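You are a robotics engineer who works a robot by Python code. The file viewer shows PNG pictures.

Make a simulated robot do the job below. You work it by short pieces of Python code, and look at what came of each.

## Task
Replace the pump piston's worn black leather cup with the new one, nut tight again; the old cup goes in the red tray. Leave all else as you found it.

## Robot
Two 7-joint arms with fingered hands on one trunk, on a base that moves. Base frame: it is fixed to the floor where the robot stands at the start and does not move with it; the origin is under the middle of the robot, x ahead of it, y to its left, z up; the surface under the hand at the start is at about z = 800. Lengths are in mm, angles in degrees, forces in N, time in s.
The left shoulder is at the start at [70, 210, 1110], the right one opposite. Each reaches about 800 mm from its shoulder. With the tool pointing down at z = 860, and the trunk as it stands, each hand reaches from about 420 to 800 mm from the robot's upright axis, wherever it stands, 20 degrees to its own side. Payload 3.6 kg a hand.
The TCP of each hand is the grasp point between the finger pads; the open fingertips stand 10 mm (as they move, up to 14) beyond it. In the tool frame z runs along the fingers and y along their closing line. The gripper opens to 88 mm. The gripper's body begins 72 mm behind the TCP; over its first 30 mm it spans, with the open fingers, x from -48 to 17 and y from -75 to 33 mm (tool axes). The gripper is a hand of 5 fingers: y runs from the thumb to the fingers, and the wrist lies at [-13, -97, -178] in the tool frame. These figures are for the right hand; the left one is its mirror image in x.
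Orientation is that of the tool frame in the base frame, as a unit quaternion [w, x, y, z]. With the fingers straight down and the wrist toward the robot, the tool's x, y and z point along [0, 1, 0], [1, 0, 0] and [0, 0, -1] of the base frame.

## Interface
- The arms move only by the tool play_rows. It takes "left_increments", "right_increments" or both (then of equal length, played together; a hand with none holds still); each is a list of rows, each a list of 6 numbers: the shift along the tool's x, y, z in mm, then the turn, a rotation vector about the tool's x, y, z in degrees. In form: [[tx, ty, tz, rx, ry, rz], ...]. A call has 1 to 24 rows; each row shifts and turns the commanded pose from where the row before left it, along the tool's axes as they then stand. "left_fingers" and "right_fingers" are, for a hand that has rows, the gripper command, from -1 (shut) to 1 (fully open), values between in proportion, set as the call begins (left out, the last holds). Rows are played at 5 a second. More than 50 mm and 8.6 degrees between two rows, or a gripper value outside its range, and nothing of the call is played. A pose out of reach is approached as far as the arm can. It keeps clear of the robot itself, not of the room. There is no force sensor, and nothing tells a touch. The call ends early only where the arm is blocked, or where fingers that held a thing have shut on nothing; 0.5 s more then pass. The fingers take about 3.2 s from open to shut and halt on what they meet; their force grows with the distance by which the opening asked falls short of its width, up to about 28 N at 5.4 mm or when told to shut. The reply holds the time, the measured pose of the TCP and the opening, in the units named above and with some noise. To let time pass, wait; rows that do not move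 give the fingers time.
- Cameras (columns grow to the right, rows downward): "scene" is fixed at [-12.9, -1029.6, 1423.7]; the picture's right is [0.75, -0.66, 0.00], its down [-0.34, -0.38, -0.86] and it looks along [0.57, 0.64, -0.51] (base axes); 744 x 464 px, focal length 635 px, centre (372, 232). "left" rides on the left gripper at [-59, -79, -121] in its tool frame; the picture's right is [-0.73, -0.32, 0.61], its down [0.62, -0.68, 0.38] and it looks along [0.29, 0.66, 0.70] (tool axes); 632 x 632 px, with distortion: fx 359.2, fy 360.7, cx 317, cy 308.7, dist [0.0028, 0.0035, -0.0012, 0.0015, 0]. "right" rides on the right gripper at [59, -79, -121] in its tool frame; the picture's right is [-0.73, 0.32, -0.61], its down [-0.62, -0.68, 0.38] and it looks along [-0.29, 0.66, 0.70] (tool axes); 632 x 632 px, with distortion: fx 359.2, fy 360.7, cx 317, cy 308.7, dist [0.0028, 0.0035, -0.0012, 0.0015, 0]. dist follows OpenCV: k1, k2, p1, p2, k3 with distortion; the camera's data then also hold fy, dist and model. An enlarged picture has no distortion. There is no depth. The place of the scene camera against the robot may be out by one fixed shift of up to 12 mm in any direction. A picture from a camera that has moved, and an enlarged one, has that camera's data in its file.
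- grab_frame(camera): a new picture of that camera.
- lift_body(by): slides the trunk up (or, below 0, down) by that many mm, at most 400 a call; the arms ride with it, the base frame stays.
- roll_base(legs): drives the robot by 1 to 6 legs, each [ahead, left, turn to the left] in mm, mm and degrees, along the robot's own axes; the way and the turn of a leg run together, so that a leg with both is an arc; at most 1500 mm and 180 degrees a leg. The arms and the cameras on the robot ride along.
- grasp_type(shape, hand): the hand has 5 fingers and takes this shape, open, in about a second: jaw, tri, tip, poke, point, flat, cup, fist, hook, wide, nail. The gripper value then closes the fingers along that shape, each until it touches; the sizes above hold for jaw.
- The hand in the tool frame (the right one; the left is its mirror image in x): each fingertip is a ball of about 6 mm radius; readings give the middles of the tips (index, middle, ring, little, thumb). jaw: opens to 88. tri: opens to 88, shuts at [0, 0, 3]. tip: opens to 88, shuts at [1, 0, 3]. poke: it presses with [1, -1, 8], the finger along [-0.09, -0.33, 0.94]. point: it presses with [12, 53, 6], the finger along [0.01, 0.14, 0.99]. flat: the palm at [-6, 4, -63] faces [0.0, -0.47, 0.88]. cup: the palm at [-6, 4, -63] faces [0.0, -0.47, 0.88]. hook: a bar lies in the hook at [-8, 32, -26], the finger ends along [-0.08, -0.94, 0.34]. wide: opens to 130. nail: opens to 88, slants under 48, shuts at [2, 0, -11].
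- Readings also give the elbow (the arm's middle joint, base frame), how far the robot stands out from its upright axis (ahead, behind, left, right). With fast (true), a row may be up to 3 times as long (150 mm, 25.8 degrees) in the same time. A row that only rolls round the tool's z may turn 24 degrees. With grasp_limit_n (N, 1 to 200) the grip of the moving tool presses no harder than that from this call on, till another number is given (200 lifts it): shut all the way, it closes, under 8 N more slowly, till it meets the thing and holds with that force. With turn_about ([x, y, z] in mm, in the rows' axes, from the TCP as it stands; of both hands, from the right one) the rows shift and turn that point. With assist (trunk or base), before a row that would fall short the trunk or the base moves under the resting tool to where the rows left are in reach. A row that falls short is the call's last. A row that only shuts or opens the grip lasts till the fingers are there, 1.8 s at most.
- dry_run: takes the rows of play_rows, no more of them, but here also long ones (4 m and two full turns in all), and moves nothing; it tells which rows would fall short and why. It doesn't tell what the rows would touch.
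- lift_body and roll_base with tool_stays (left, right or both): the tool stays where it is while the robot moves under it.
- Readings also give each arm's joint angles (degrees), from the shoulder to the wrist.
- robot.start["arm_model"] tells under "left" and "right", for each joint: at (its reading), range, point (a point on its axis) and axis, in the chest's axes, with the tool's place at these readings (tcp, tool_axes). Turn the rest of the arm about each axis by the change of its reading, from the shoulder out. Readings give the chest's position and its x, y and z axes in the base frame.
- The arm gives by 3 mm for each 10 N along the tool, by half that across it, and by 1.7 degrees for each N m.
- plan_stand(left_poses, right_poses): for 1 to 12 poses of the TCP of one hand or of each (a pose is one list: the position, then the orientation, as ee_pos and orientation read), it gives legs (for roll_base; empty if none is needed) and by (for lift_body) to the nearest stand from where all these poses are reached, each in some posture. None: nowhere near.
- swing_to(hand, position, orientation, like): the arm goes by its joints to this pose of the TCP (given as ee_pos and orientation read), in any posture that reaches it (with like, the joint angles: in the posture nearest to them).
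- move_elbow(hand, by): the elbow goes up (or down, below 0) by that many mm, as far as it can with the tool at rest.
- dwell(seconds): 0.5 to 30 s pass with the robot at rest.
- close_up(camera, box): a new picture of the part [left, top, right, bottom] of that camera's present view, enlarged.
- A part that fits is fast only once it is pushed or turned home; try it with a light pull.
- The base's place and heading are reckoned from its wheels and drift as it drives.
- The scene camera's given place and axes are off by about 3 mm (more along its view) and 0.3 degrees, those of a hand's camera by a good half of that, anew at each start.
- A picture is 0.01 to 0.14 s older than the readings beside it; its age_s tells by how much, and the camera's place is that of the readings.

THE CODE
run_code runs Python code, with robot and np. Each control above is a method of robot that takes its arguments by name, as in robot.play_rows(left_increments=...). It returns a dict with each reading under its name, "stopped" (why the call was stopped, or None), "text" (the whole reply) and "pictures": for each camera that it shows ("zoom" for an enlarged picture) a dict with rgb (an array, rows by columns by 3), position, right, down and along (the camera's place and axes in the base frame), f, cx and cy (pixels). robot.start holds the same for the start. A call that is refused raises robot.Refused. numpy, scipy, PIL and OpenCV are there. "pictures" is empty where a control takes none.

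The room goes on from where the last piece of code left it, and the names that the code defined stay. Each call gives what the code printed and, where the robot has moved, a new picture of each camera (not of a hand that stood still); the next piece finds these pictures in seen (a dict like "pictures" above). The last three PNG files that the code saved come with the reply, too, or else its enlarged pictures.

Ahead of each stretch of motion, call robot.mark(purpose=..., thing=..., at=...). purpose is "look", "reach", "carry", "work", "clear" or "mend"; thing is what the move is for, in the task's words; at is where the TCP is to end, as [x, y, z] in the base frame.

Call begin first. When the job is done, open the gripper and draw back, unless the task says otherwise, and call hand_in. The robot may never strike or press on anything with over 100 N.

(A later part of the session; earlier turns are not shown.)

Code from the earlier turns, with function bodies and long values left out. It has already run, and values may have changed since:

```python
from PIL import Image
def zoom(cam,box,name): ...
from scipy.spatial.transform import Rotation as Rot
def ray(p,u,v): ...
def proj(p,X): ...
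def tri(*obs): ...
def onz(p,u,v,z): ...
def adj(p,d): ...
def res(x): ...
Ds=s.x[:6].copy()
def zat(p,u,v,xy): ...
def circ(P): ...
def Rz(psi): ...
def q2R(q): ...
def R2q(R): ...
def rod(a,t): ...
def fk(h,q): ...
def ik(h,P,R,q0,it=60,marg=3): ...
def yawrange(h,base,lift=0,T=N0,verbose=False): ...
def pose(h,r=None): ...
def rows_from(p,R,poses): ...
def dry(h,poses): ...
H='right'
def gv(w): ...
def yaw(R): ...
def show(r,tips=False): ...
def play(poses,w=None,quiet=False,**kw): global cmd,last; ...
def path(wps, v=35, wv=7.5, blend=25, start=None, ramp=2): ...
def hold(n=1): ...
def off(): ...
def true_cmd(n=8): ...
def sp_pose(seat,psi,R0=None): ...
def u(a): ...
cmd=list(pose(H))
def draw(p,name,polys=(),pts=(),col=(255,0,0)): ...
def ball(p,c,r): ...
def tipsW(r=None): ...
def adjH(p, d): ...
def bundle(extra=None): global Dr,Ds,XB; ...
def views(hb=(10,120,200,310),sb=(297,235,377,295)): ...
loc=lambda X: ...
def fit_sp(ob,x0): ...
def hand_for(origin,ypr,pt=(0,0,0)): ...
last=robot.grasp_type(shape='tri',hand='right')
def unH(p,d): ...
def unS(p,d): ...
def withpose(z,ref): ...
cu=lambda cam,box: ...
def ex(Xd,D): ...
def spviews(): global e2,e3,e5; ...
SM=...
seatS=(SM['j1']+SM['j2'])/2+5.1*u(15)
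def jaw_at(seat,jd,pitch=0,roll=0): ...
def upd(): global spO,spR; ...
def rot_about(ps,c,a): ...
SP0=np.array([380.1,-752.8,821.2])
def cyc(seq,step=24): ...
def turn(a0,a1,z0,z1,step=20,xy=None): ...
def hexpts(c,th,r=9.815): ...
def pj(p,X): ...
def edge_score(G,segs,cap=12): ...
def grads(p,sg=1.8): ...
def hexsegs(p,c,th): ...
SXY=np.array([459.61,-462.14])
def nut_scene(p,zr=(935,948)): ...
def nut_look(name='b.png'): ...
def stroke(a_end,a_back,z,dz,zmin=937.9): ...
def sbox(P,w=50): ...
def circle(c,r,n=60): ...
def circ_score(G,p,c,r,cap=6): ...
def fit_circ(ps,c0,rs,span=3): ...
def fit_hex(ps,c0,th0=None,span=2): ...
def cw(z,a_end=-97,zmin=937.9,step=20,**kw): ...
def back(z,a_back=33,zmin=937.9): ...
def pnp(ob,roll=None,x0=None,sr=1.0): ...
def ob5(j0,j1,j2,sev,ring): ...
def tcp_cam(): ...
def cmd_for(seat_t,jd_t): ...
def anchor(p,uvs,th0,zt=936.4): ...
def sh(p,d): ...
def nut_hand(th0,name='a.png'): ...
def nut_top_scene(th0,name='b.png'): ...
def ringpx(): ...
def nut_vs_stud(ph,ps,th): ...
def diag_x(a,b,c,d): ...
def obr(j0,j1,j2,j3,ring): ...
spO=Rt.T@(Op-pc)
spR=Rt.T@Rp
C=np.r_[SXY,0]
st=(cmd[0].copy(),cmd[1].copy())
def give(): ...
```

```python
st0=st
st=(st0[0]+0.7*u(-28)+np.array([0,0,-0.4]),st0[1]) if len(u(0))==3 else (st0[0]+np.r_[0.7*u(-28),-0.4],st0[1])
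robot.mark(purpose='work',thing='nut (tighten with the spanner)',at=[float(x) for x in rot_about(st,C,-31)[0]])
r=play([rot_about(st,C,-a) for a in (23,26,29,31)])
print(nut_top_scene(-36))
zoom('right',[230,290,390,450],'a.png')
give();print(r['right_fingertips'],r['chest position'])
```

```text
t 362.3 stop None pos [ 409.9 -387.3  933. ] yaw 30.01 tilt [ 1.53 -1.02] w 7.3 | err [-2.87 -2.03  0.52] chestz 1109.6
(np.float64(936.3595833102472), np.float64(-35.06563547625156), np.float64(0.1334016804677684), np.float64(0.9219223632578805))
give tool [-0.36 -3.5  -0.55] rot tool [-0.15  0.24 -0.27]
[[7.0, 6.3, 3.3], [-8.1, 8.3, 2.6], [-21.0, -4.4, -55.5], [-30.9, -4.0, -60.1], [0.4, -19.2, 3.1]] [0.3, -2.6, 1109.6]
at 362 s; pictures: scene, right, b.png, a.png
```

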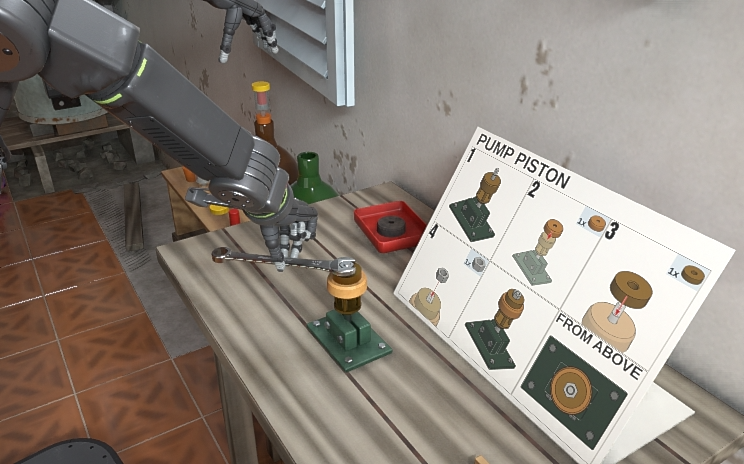

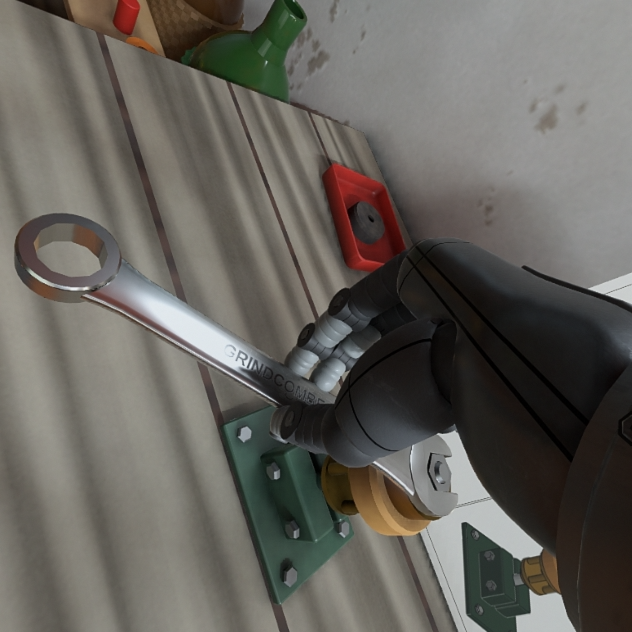

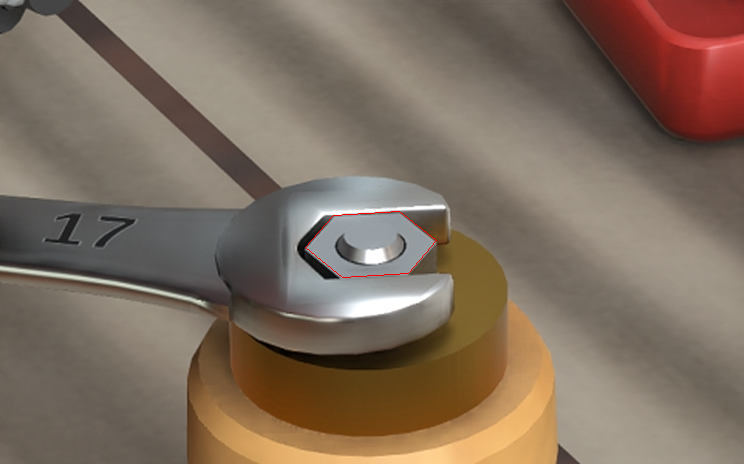

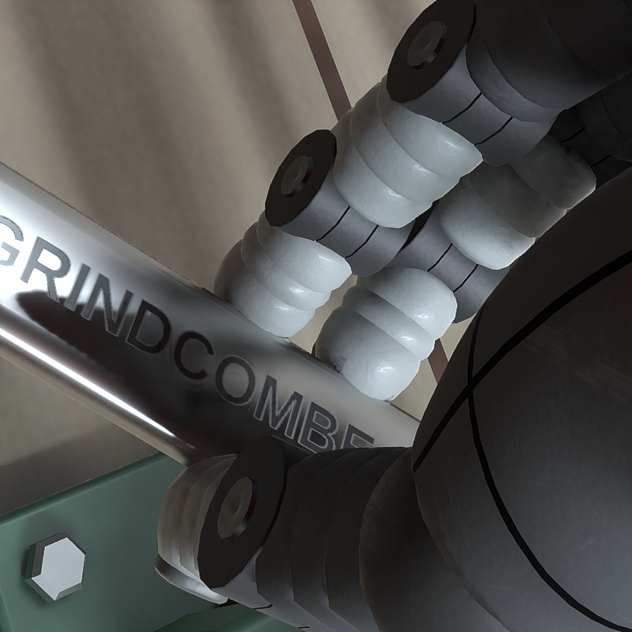

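```python
print(SM, spO, np.round(spR,3))
e3=adjH(zoom('right',[380,420,500,540],'a.png'),Dr)
e5=adjH(zoom('right',[0,190,140,330],'b.png'),Dr)
sv=adj(zoom('scene',[240,225,330,281],'c.png'),Ds)
```

```text
{'j0': array([103.95,  14.28,   3.  ]), 'j1': array([86.61,  9.13,  3.  ]), 'j2': array([91.67, -7.82,  3.  ]), 'j3': array([109.6,  -3.4,   3. ]), 'sev': array([59.29,  3.61,  3.  ]), 'sevb': array([55.98, -4.42,  3.  ]), 'E': array([15.98,  0.31,  3.  ]), 'O': array([0., 0., 3.]), 'D': array([-11.54,   0.04,   3.  ]), 'ringT': array([-90.2,   0. ,   6. ]), 'j0b': array([103.95,  14.28,  -3.  ]), 'j1b': array([86.61,  9.13, -3.  ]), 'j2b': array([91.67, -7.82, -3.  ]), 'j3b': array([109.6,  -3.4,  -3. ])} [ 4.92 -0.63  2.4 ] [[-1.    0.01 -0.02]
 [ 0.01  1.    0.03]
 [ 0.02  0.03 -1.  ]]
at 362 s; pictures: a.png, b.png, c.png
```

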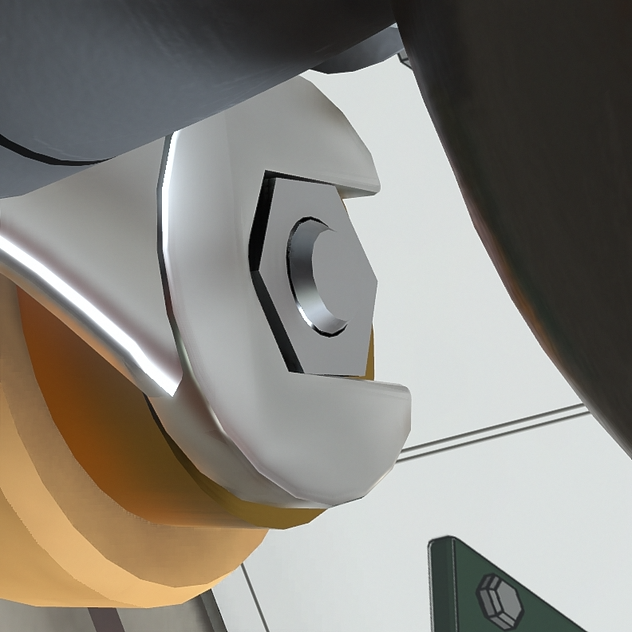

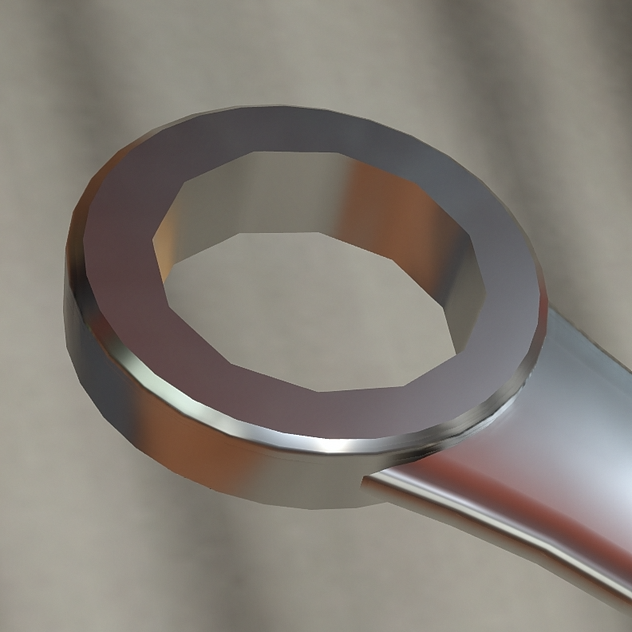

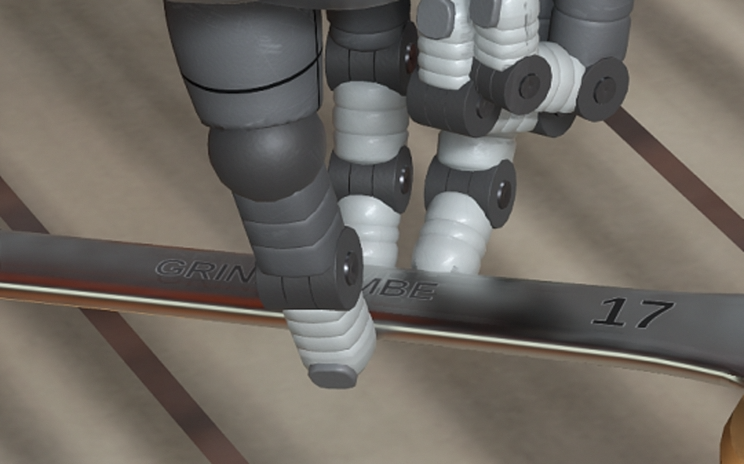

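```python
rg=diag_x((253,151),(405,386),(470,236),(169,307))
ob=obr((378,192),(266,171),(289,372),(408,386),rg)
x0=np.r_[pose(H)[0],yaw(cmd[1])-90,0,0]
O_,R_,ypr,e=pnp(ob,None,x0)
p_,Rt=pose(H)
print(O_,ypr,e,'in tool',Rt.T@(O_-p_),np.round(Rt.T@R_,3))
print('seat',O_+R_@seatS)
for t in last['right_fingertips']:
    print(np.round(R_.T@(p_+Rt@np.array(t)-O_),1))
print(tcp_cam())
```

```text
[ 401.66 -388.34  930.88] [-53.68  -0.55   2.12] 1.6845748601385007 in tool [ 3.28 -7.69  1.92] [[-0.99  0.11 -0.02]
 [ 0.11  0.99 -0.02]
 [ 0.02 -0.03 -1.  ]]
seat [ 458.96 -462.95  931.86]
[-2.1 14.3 -1.8]
[13.1 14.6 -0.8]
[23.3  2.1 57.9]
[33.1  1.5 62.7]
[  1.6 -11.8  -0.8]
[ 411.43 -389.29  932.75]
at 362 s; pictures: 784_zoom.png
```

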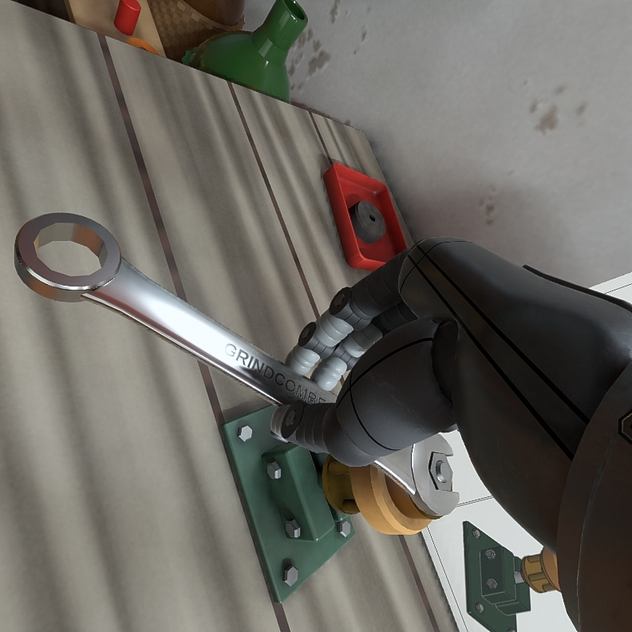

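```python
robot.mark(purpose='work',thing='nut (tighten with the spanner)',at=[float(x) for x in rot_about(st,C,-38)[0]])
r=play([rot_about(st,C,-a) for a in (33,36,38)],w=0,grasp_limit_n=18)
print(nut_top_scene(-40))
zoom('right',[230,290,390,450],'a.png')
zoom('scene',[240,222,330,278],'c.png')
give();print(r['right_fingertips'],r['chest position'])
```

```text
t 363.4 stop None pos [ 416.9 -382.1  932.9] yaw 22.75 tilt [ 1.08 -1.68] w 7.3 | err [-5.59 -1.97  0.42] chestz 1110.7
(np.float64(936.3535421820774), np.float64(-39.47663569451493), np.float64(0.13474316773574685), np.float64(0.911344540938173))
give tool [ 0.33 -5.91 -0.5 ] rot tool [ 0.32 -0.09 -0.03]
[[7.2, 4.9, 2.5], [-7.2, 6.3, 1.6], [-21.0, -4.4, -55.5], [-30.9, -4.0, -60.1], [-0.4, -18.9, 3.6]] [-0.0, -4.3, 1110.7]
at 363 s; pictures: scene, right, b.png, a.png, c.png
```

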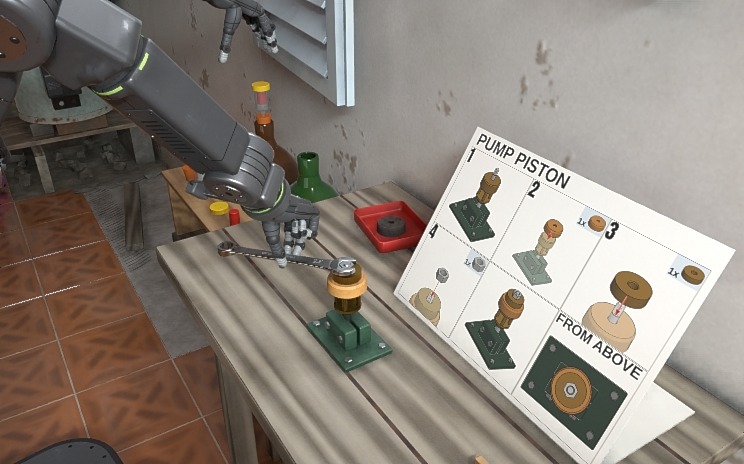

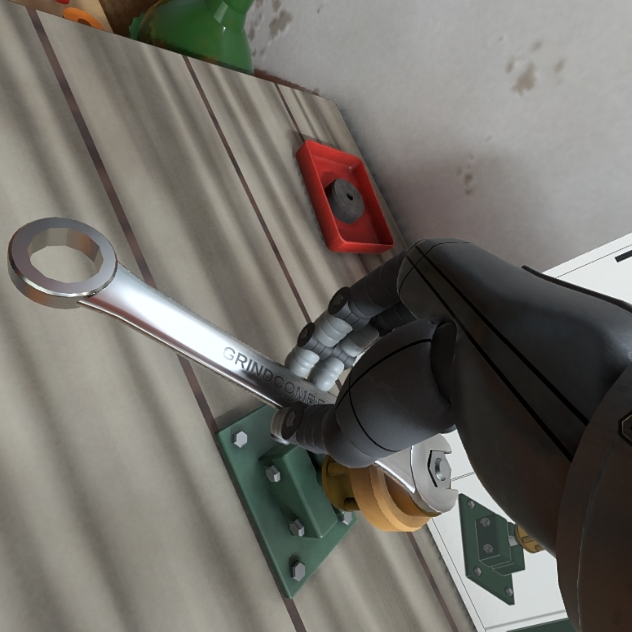

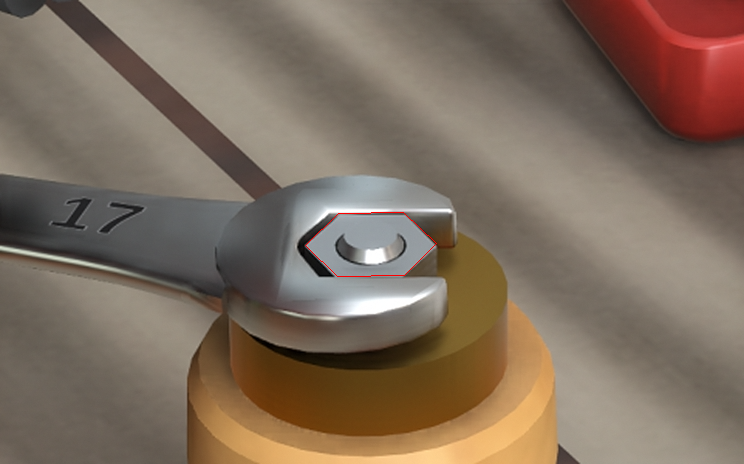

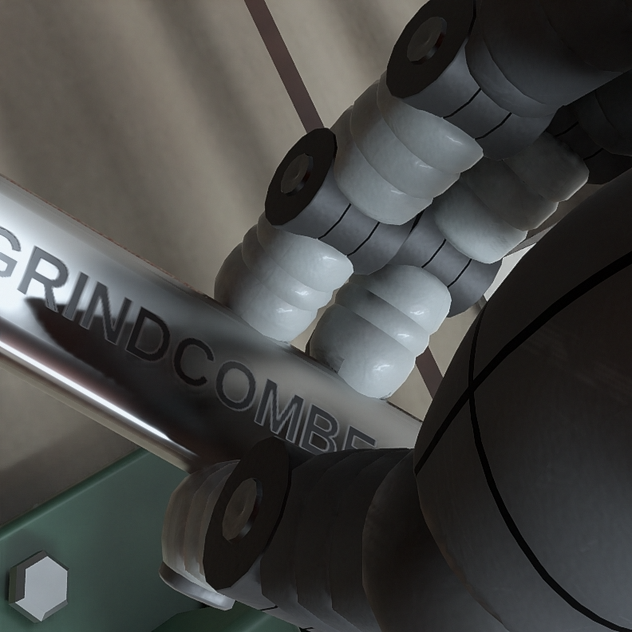

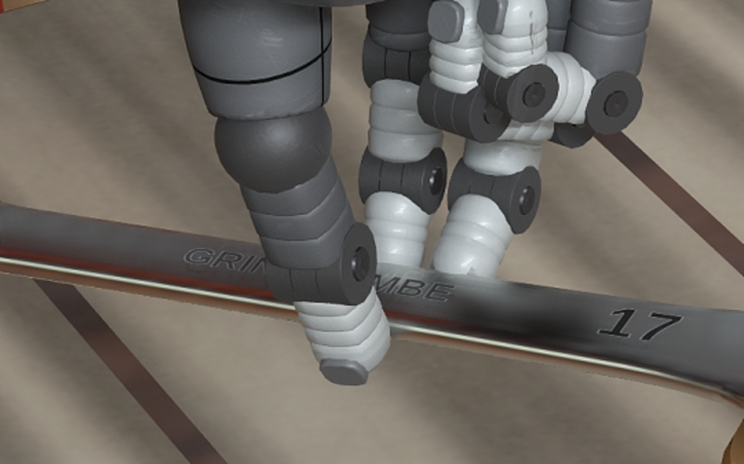

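```python
robot.mark(purpose='work',thing='spanner (ease off the tight nut)',at=[float(x) for x in rot_about(st,C,-29)[0]])
r=play([rot_about(st,C,-a) for a in (35,31.5,29)],w=0,grasp_limit_n=12)
print(nut_top_scene(-40))
zoom('right',[230,290,390,450],'a.png')
e3=adjH(cu('right',[380,420,500,540]),Dr)
e5=adjH(cu('right',[10,180,150,320]),Dr)
Image.fromarray(np.hstack([e3['rgb'],e5['rgb']])).save('c.png')
give();print(r['right_fingertips'],r['chest position'])
```

```text
t 364.4 stop None pos [ 411.  -386.6  934.3] yaw 31.86 tilt [ 1.59 -1.15] w 8.8 | err [0.88 0.35 1.82] chestz 1109.7
(np.float64(936.3161038774274), np.float64(-39.654298108267895), np.float64(0.17222146327141), np.float64(0.89106586613056))
give tool [-0.22  0.95 -1.8 ] rot tool [-0.08  0.07 -0.12]
[[8.1, 11.0, 4.2], [-7.6, 10.8, 3.9], [-21.0, -4.4, -55.5], [-30.9, -4.0, -60.1], [0.9, -14.1, 1.9]] [3.3, -3.6, 1109.7]
at 364 s; pictures: scene, right, b.png, a.png, c.png
```

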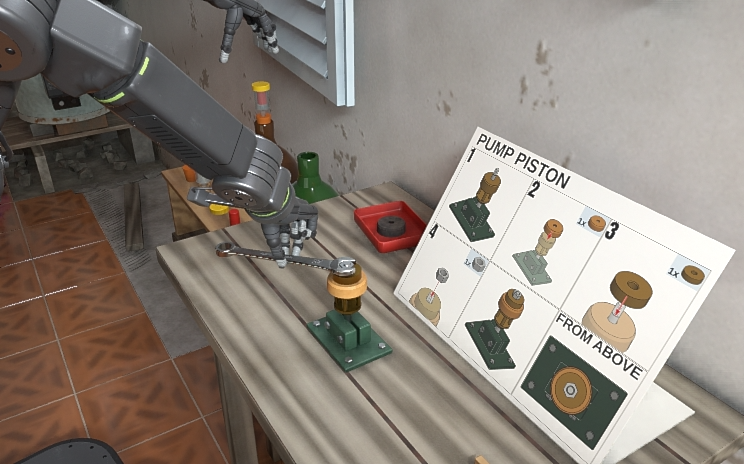

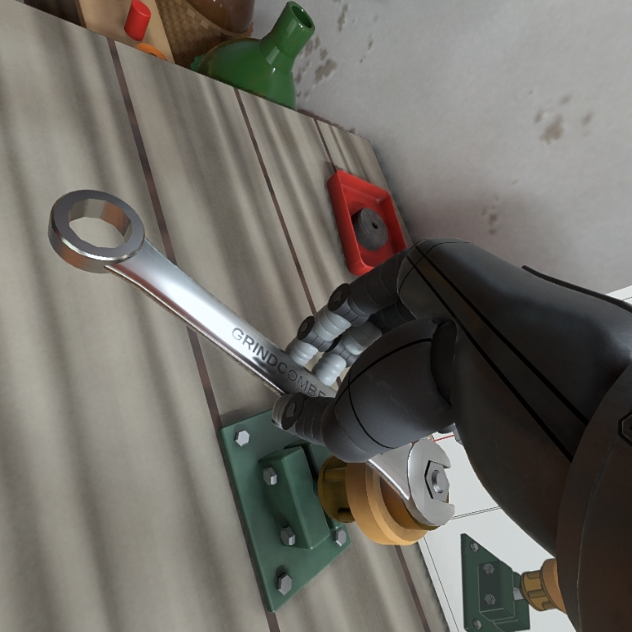

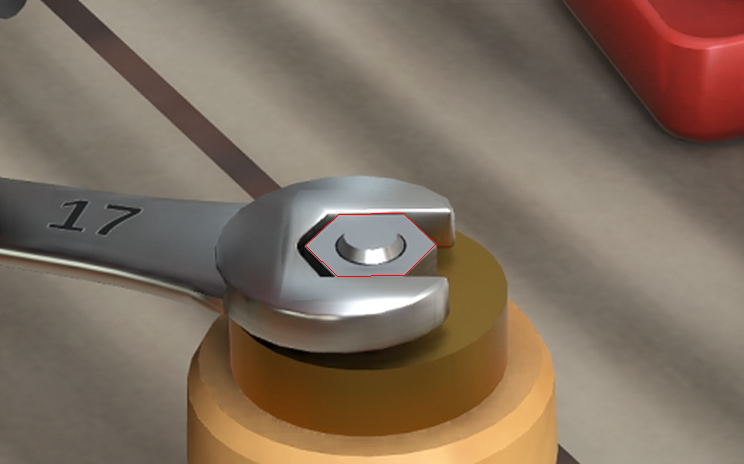

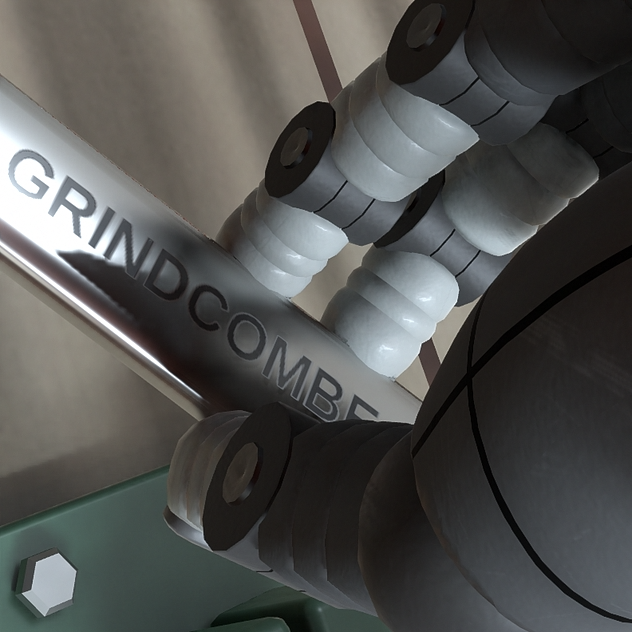

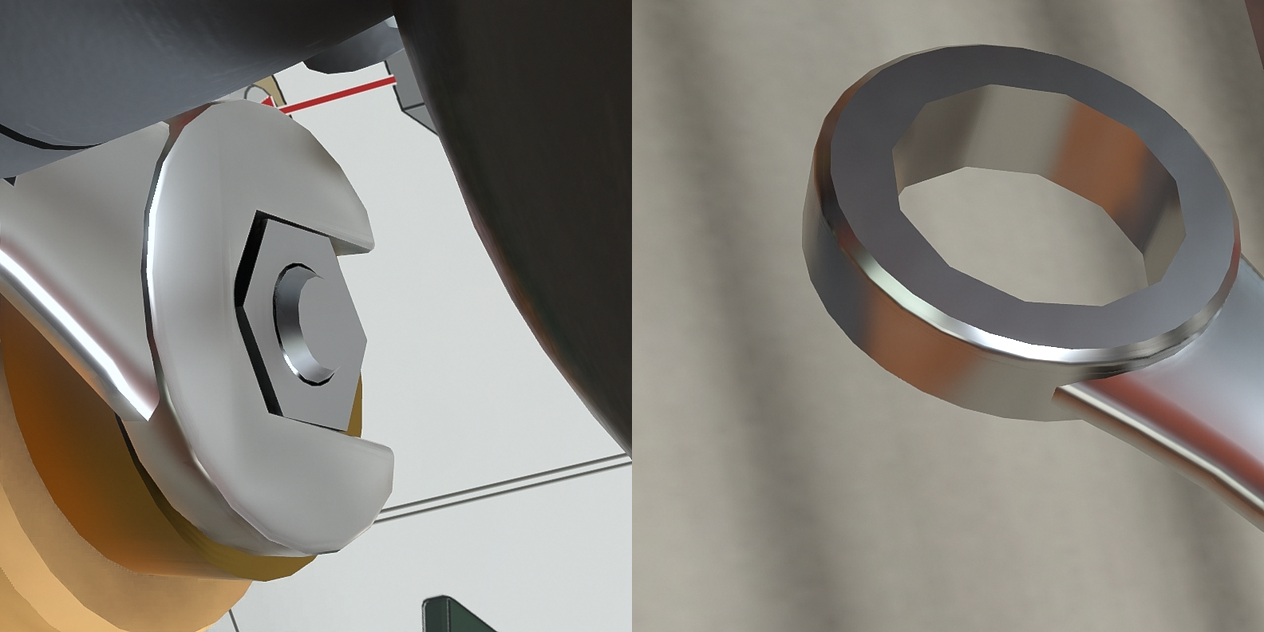

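```python
rg=diag_x((987-632,85),(1103-632,306),(1176-632,177),(900-632,209))
ob=obr((373,248),(258,211),(269,412),(392,448),rg)
x0=np.r_[pose(H)[0],yaw(cmd[1])-90,0,0]
O_,R_,ypr,e=pnp(ob,None,x0)
p_,Rt=pose(H)
print(O_,ypr,e,'in tool',Rt.T@(O_-p_),np.round(Rt.T@R_,3))
print('seat',O_+R_@seatS)
for t in last['right_fingertips']:
    print(np.round(R_.T@(p_+Rt@np.array(t)-O_),1))
print(SP0,u(0))
home=hand_for(SP0[:3] if not isinstance(SP0,tuple) else SP0[0],(-9.6,0,0))
print(home[0],yaw(home[1]))
outp=(cmd[0]-24*np.r_[u(-40)[:2],0],cmd[1])
for dy in (150,200,250,300):
    hi=(home[0]+[0,dy,150],home[1]);lo=(home[0]+[0,dy,0],home[1])
    ps=path([outp,hi],v=40,wv=8,blend=10)+[(lo[0]+[0,0,z_],lo[1]) for z_ in (110,70,30,0)]
    print(dy,len(ps),dry(H,ps)[:400])
```

```text
[ 408.93 -383.98  931.52] [-57.47  -0.33   1.89] 1.6031242936674264 in tool [ 3.4  -0.41  2.67] [[-1.    0.01 -0.03]
 [ 0.01  1.   -0.02]
 [ 0.03 -0.02 -1.  ]]
seat [ 461.18 -462.23  932.13]
[-4.5 11.4 -1.9]
[11.2 11.1 -1.2]
[22.8 -3.1 58.9]
[32.6 -2.7 63.7]
[  2.3 -13.7   1.1]
[ 380.1 -752.8  821.2] [1. 0. 0.]
[ 384.99 -753.11  823.71] 79.78493228741104
150 13 right hand would fall short: row 7, 8, 9 (row 7: joint 6 at its end (1 is at the shoulder); short by 4.0 mm and 1.0 degrees; no clear posture reaches the last pose from here; it does with the base 100.0 mm ahead and 0.0 to the left; it does with the tool turned by [-15.0, 3.0, 0.0] degrees about the base axes; with assist the robot looks for a place from which the rows are in reach)
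right fingerti
200 13 right hand would fall short: row 8, 9 (row 8: joint 6 at its end (1 is at the shoulder); short by 3.0 mm and 1.0 degrees; another posture of the arm reaches the last pose; with assist the robot looks for a place from which the rows are in reach)
right fingertips at the last pose, as now bent (base frame): [[378.0, -542.0, 818.0], [394.0, -544.0, 818.0], [403.0, -563.0, 877.0], [412.0, -565.0, 882.
250 13 every row is in reach
right fingertips at the last pose, as now bent (base frame): [[378.0, -492.0, 818.0], [394.0, -494.0, 818.0], [402.0, -513.0, 877.0], [412.0, -515.0, 882.0], [380.0, -517.0, 819.0]]
300 13 every row is in reach
right fingertips at the last pose, as now bent (base frame): [[378.0, -441.0, 818.0], [394.0, -444.0, 818.0], [402.0, -463.0, 877.0], [412.0, -465.0, 882.0], [380.0, -467.0, 819.0]]
at 364 s; pictures: scene
```

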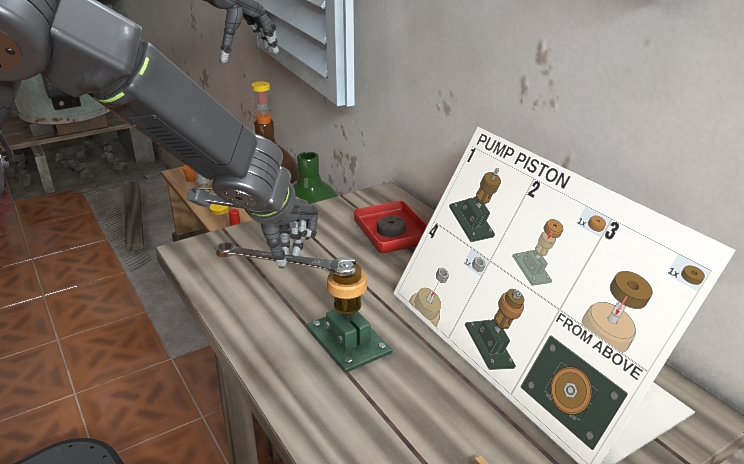

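```python
outp=(cmd[0]-24*u(-40.5)+[0,0,0.5],cmd[1])
robot.mark(purpose='carry',thing='spanner (off the nut, back to its rest)',at=[float(x) for x in outp[0]])
r=play(path([outp],v=9,ramp=2),w=0,grasp_limit_n=9)
print(nut_top_scene(-40))
zoom('right',[230,290,390,450],'a.png')
e3=adjH(cu('right',[380,420,500,540]),Dr)
e5=adjH(cu('right',[10,160,150,300]),Dr)
Image.fromarray(np.hstack([e3['rgb'],e5['rgb']])).save('c.png')
give();print(r['right_fingertips'],r['chest position'])
```

```text
t 365.8 stop None pos [ 391.8 -371.9  933. ] yaw 31.70 tilt [ 1.38 -1.29] w 9.6 | err [-0.07 -0.54  0.02] chestz 1109.8
(np.float64(936.2201434030997), np.float64(-40.437436893602595), np.float64(0.0623233398830597), np.float64(0.9438768813977928))
give tool [-0.42 -0.34 -0.01] rot tool [0.18 0.06 0.03]
[[8.8, 10.3, 3.8], [-7.0, 11.6, 4.3], [-21.0, -4.4, -55.5], [-30.9, -4.0, -60.1], [0.2, -13.8, 2.2]] [2.8, -3.2, 1109.8]
at 366 s; pictures: scene, right, b.png, a.png, c.png
```

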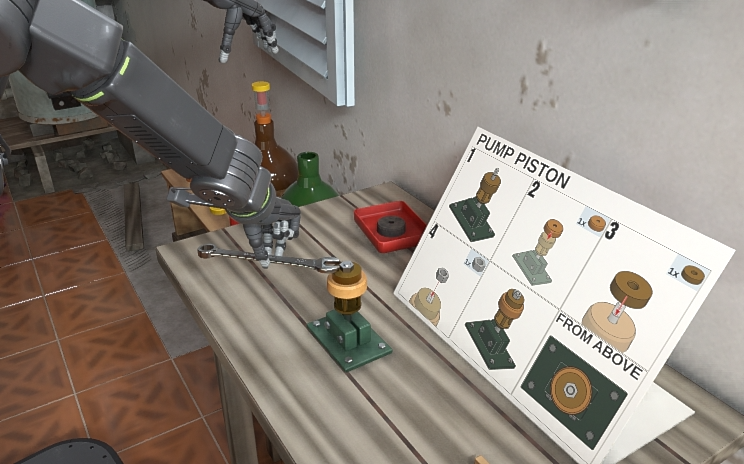

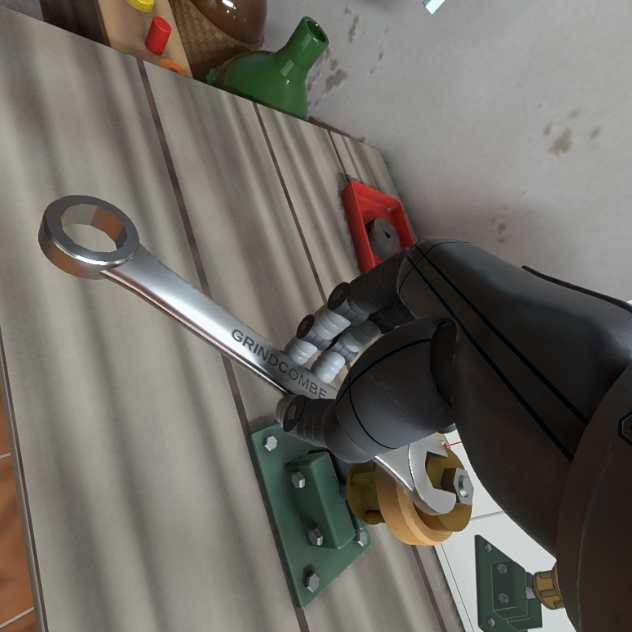

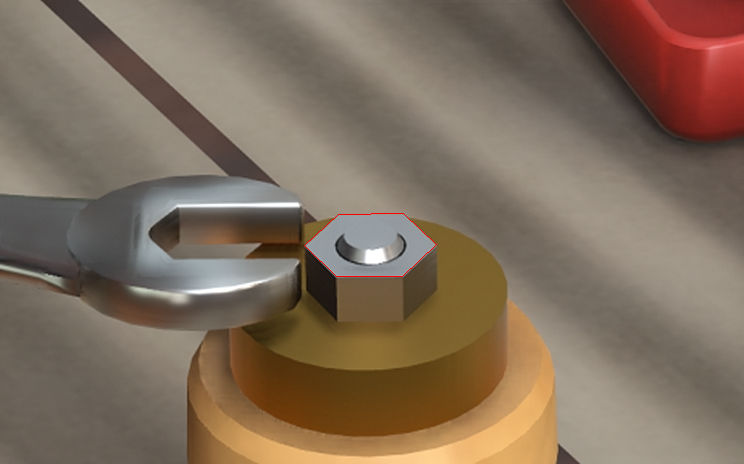

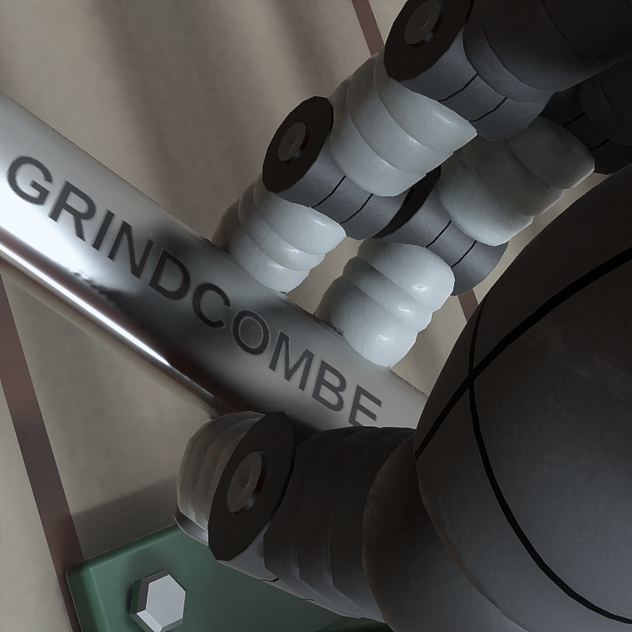

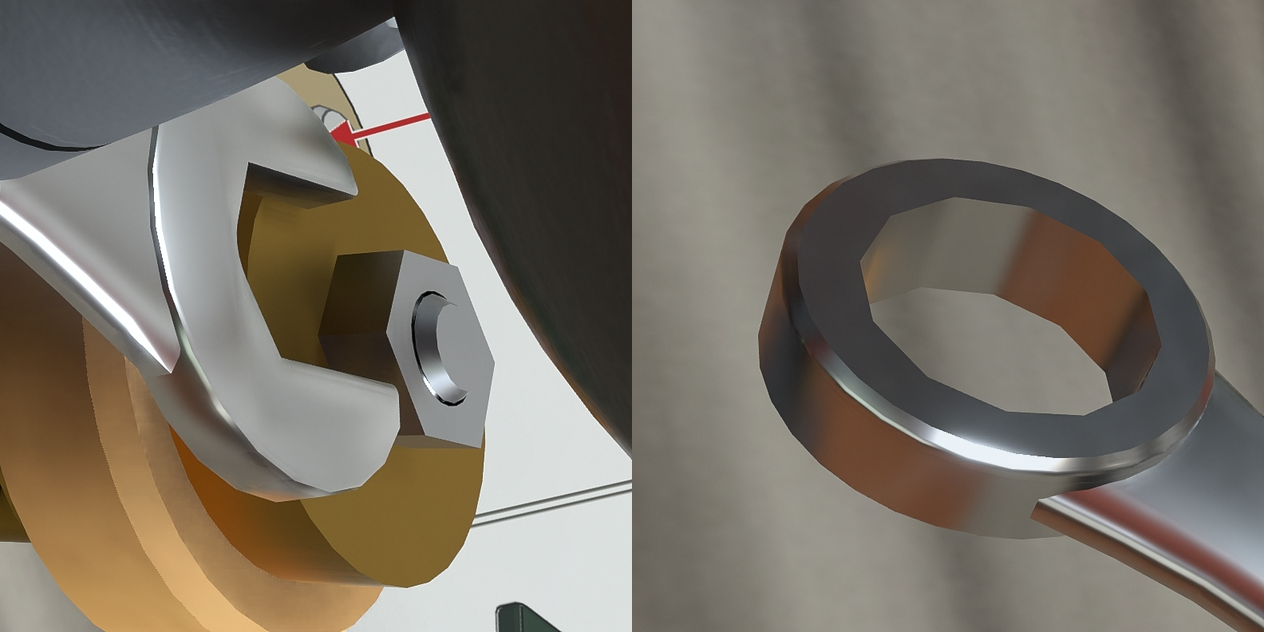

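```python
rg=diag_x((955-632,197),(1083-632,415),(1147-632,289),(873-632,320))
ob=obr((355,194),(248,163),(282,358),(396,386),rg)
x0=np.r_[pose(H)[0],yaw(cmd[1])-90,0,0]
O_,R_,ypr,e=pnp(ob,None,x0)
p_,Rt=pose(H)
print(O_,ypr,e,'in tool',Rt.T@(O_-p_),np.round(Rt.T@R_,3))
print('seat',O_+R_@seatS)
for t in last['right_fingertips']:
    print(np.round(R_.T@(p_+Rt@np.array(t)-O_),1))
```

```text
[ 388.49 -368.86  932.31] [-55.02  -0.47  -5.26] 1.432292229780103 in tool [ 4.35 -1.23  0.54] [[-1.    0.06 -0.02]
 [ 0.06  0.99  0.1 ]
 [ 0.02  0.1  -0.99]]
seat [ 444.03 -444.81  932.9 ]
[-3.7 12.  -2.2]
[12.2 12.4 -2.3]
[ 23.8 -10.2  55.9]
[ 33.6 -10.8  60.7]
[  3.5 -12.6  -2.8]
at 366 s; pictures: none, as the robot has not moved
```

```python
Op,Rp=O_,R_;upd()
home=hand_for(SP0,(-9.6,0,-4))
print(home[0],yaw(home[1]),home[1][:,2])
hi=(home[0]+[0,300,140],home[1])
w1_=(cmd[0]+[-5,-3,20],Rot.from_euler('z',8,degrees=True).as_matrix()@cmd[1])
ps=path([w1_,hi],v=30,wv=7.5,blend=12)
for q in ps:
    s_=q[0]+q[1]@(spO+spR@seatS);print(np.round(s_),round(np.linalg.norm(s_[:2]-SXY)))
t_=dry(H,ps+[(home[0]+[0,300,z_],home[1]) for z_ in (100,60,20,0)]);print(t_[:200])
if t_.startswith('every'):
    robot.mark(purpose='carry',thing='spanner (back to its rest)',at=[float(x) for x in hi[0]])
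    r=play(ps)
    e3=adjH(cu('right',[380,420,500,540]),Dr)
    e5=adjH(cu('right',[10,160,150,300]),Dr)
    Image.fromarray(np.hstack([e3['rgb'],e5['rgb']])).save('c.png')
    zoom('right',[230,290,390,450],'a.png')
    print(r['text'])
```

```text
[ 384.59 -752.59  821.88] 77.11312992276349 [ 0.03  0.02 -1.  ]
[ 445. -443.  938.] 24
[ 448. -443.  951.] 22
[ 454. -445.  954.] 18
[ 460. -450.  955.] 13
[ 465. -455.  957.] 9
[ 469. -459.  958.] 10
[ 471. -463.  960.] 12
[ 473. -465.  961.] 14
[ 473. -467.  961.] 14
every row is in reach
right fingertips at the last pose, as now bent (base frame): [[379.0, -439.0, 818.0], [395.0, -442.0, 818.0], [403.0, -462.0, 877.0], [413.0, -465.0, 882.0], [382.0, -466.0, 819.
t 368.0 stop None pos [ 383.8 -453.2  963. ] yaw 77.16 tilt [1.43 1.45] w 10.6 | err [-0.79 -0.61  1.12] chestz 1109.8
t: 368.0
left_ee_pos: [563.7, -80.3, 1132.5]
left_orientation: [-0.001, 0.707, 0.708, 0.0]
left_width: 87.7
left_shape: jaw
left_fingertips: [[-4.6, 48.7, 1.9], [8.9, 50.0, 3.0], [22.8, 49.7, 0.5], [36.3, 47.6, -15.8], [0.1, -50.2, 1.6]]
left_joint angles: [122.5, 2.2, -97.9, 70.9, 88.3, -81.0, 69.2]
left_elbow: [330.7, 194.6, 1271.4]
right_ee_pos: [383.8, -453.2, 963.0]
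right_orientation: [0.011, 0.112, 0.994, 0.014]
right_width: 10.6
right_shape: tri
right_fingertips: [[8.4, 11.4, 3.8], [-7.0, 11.6, 4.3], [-21.0, -4.4, -55.5], [-30.9, -4.0, -60.1], [0.2, -13.8, 2.2]]
right_joint angles: [-9.8, 127.1, -26.7, 92.9, -4.5, 66.2, 65.4]
right_elbow: [126.6, -459.2, 1279.8]
right joints allow a turn about the tool's z of: [230.0, -20.0]
trunk travel left (down, up): [-645.0, 295.0]
robot x, y, heading: [-1.3, -0.5, 0.0]
stands out: [627.0, 267.0, 267.0, 618.0]
chest position: [3.2, -3.9, 1109.8]
chest axes: [[1.0, 0.0, -0.0026], [0.0, 1.0, 0.0021], [0.0026, -0.0021, 1.0]]
at 368 s; pictures: scene, right, c.png, a.png
```

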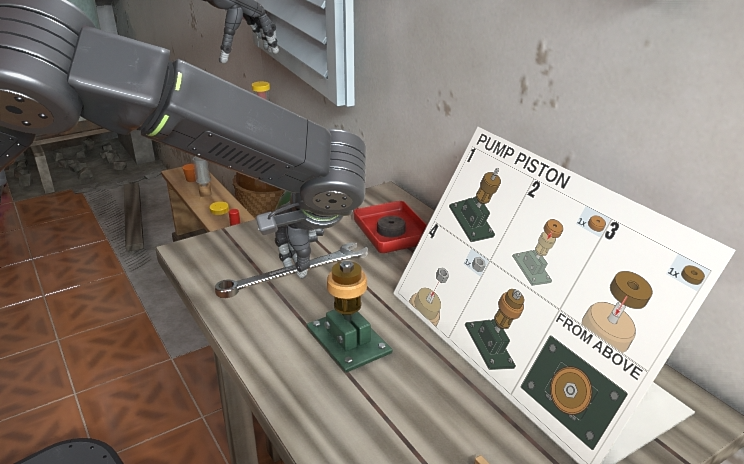

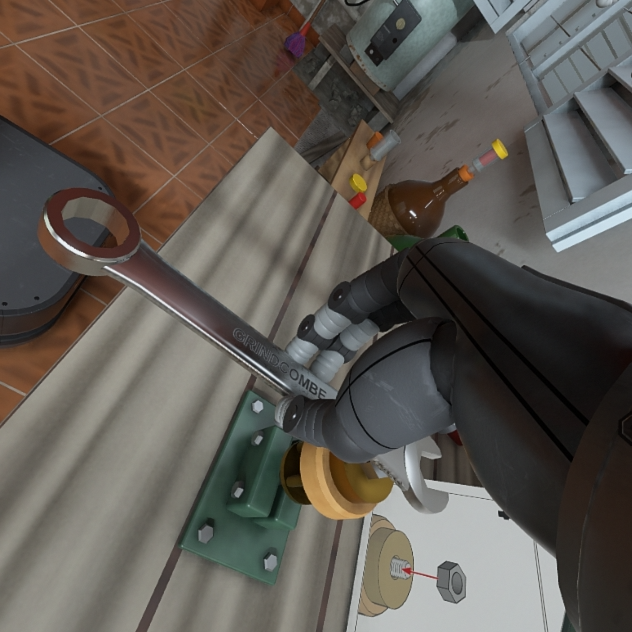

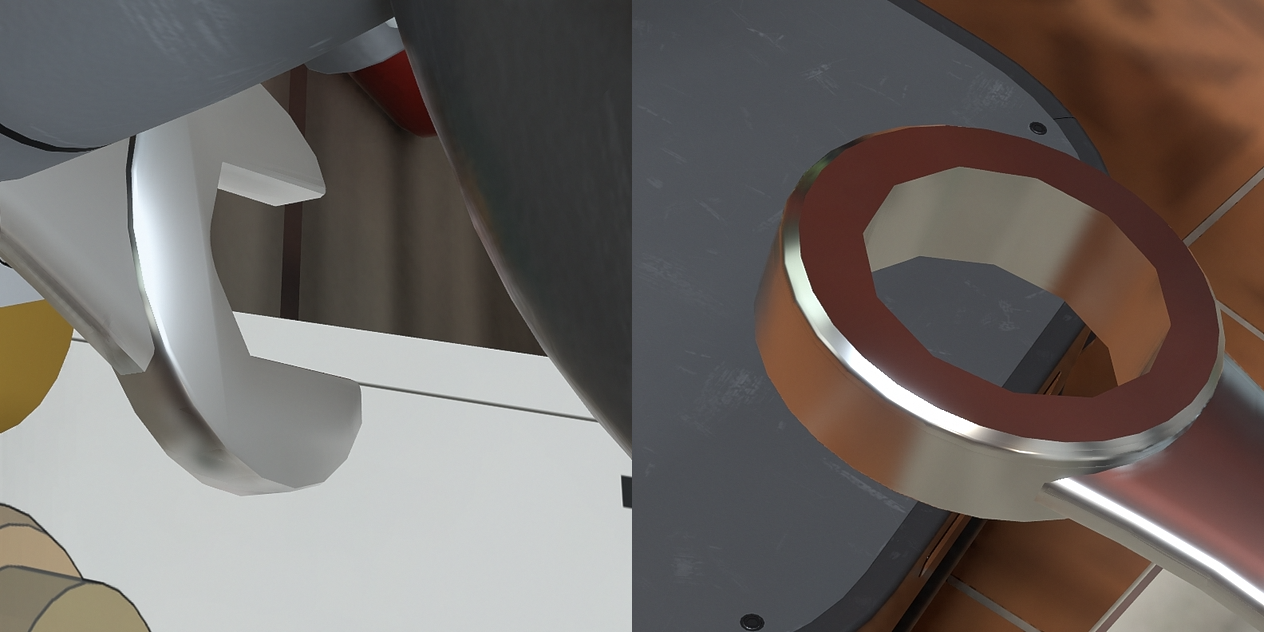

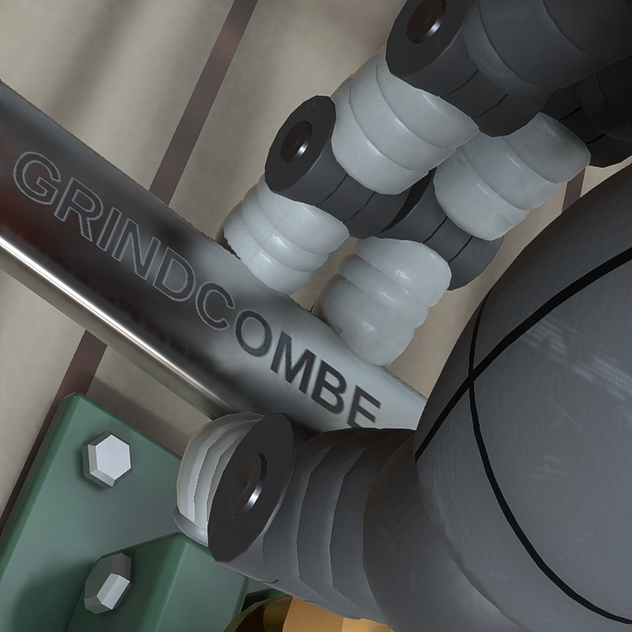

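```python
rg=diag_x((959-632,166),(1097-632,397),(1157-632,269),(877-632,295))
ob=obr((324,190),(221,162),(250,355),(358,382),rg)
x0=np.r_[pose(H)[0],yaw(cmd[1])-90,0,0]
O_,R_,ypr,e=pnp(ob,None,x0)
p_,Rt=pose(H)
print(O_,ypr,e,'in tool',Rt.T@(O_-p_),np.round(Rt.T@R_,3))
seat_=O_+R_@seatS;print('seat',seat_)
assert seat_[2]>950
robot.mark(purpose='carry',thing='spanner (back to its rest)',at=[float(x) for x in hi[0]+[0,-300,0]])
r=robot.roll_base(legs=[[0,-300,0]]);last=r
print(r['text'])
e3=adjH(cu('right',[380,420,500,540]),Dr)
e5=adjH(cu('right',[10,160,150,300]),Dr)
Image.fromarray(np.hstack([e3['rgb'],e5['rgb']])).save('c.png')
zoom('right',[230,290,390,450],'a.png')
```

```text
[ 379.65 -454.88  959.74] [-9.21  2.5  -2.75] 1.203353498860727 in tool [ 3.73 -2.65  3.12] [[-1.    0.07 -0.06]
 [ 0.06  0.99  0.08]
 [ 0.06  0.08 -0.99]]
seat [ 472.73 -467.97  955.53]
t: 370.1
left_ee_pos: [563.8, -384.4, 1131.9]
left_orientation: [-0.003, 0.707, 0.707, 0.002]
left_width: 87.7
left_shape: jaw
left_fingertips: [[-4.6, 48.7, 1.9], [8.9, 50.0, 3.0], [22.8, 49.7, 0.5], [36.3, 47.6, -15.8], [0.1, -50.2, 1.6]]
left_joint angles: [122.5, 2.6, -97.9, 71.3, 88.3, -80.9, 69.2]
left_elbow: [330.2, -105.9, 1272.3]
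right_ee_pos: [383.0, -757.7, 962.3]
right_orientation: [0.012, 0.112, 0.994, 0.014]
right_width: 10.1
right_shape: tri
right_fingertips: [[7.6, 9.8, 3.6], [-6.4, 11.5, 2.8], [-21.0, -4.4, -55.5], [-30.9, -4.0, -60.1], [1.0, -15.0, 3.2]]
right_joint angles: [-9.5, 127.5, -26.7, 93.5, -4.5, 65.8, 65.6]
right_elbow: [122.8, -762.5, 1279.9]
trunk travel left (down, up): [-646.0, 294.0]
robot x, y, heading: [-1.3, -303.8, -0.1]
stands out: [627.0, 267.0, 267.0, 619.0]
chest position: [2.9, -308.7, 1110.0]
chest axes: [[1.0, -0.0009, -0.0026], [0.0009, 1.0, 0.0059], [0.0026, -0.0059, 1.0]]
at 370 s; pictures: scene, right, left, c.png, a.png
```

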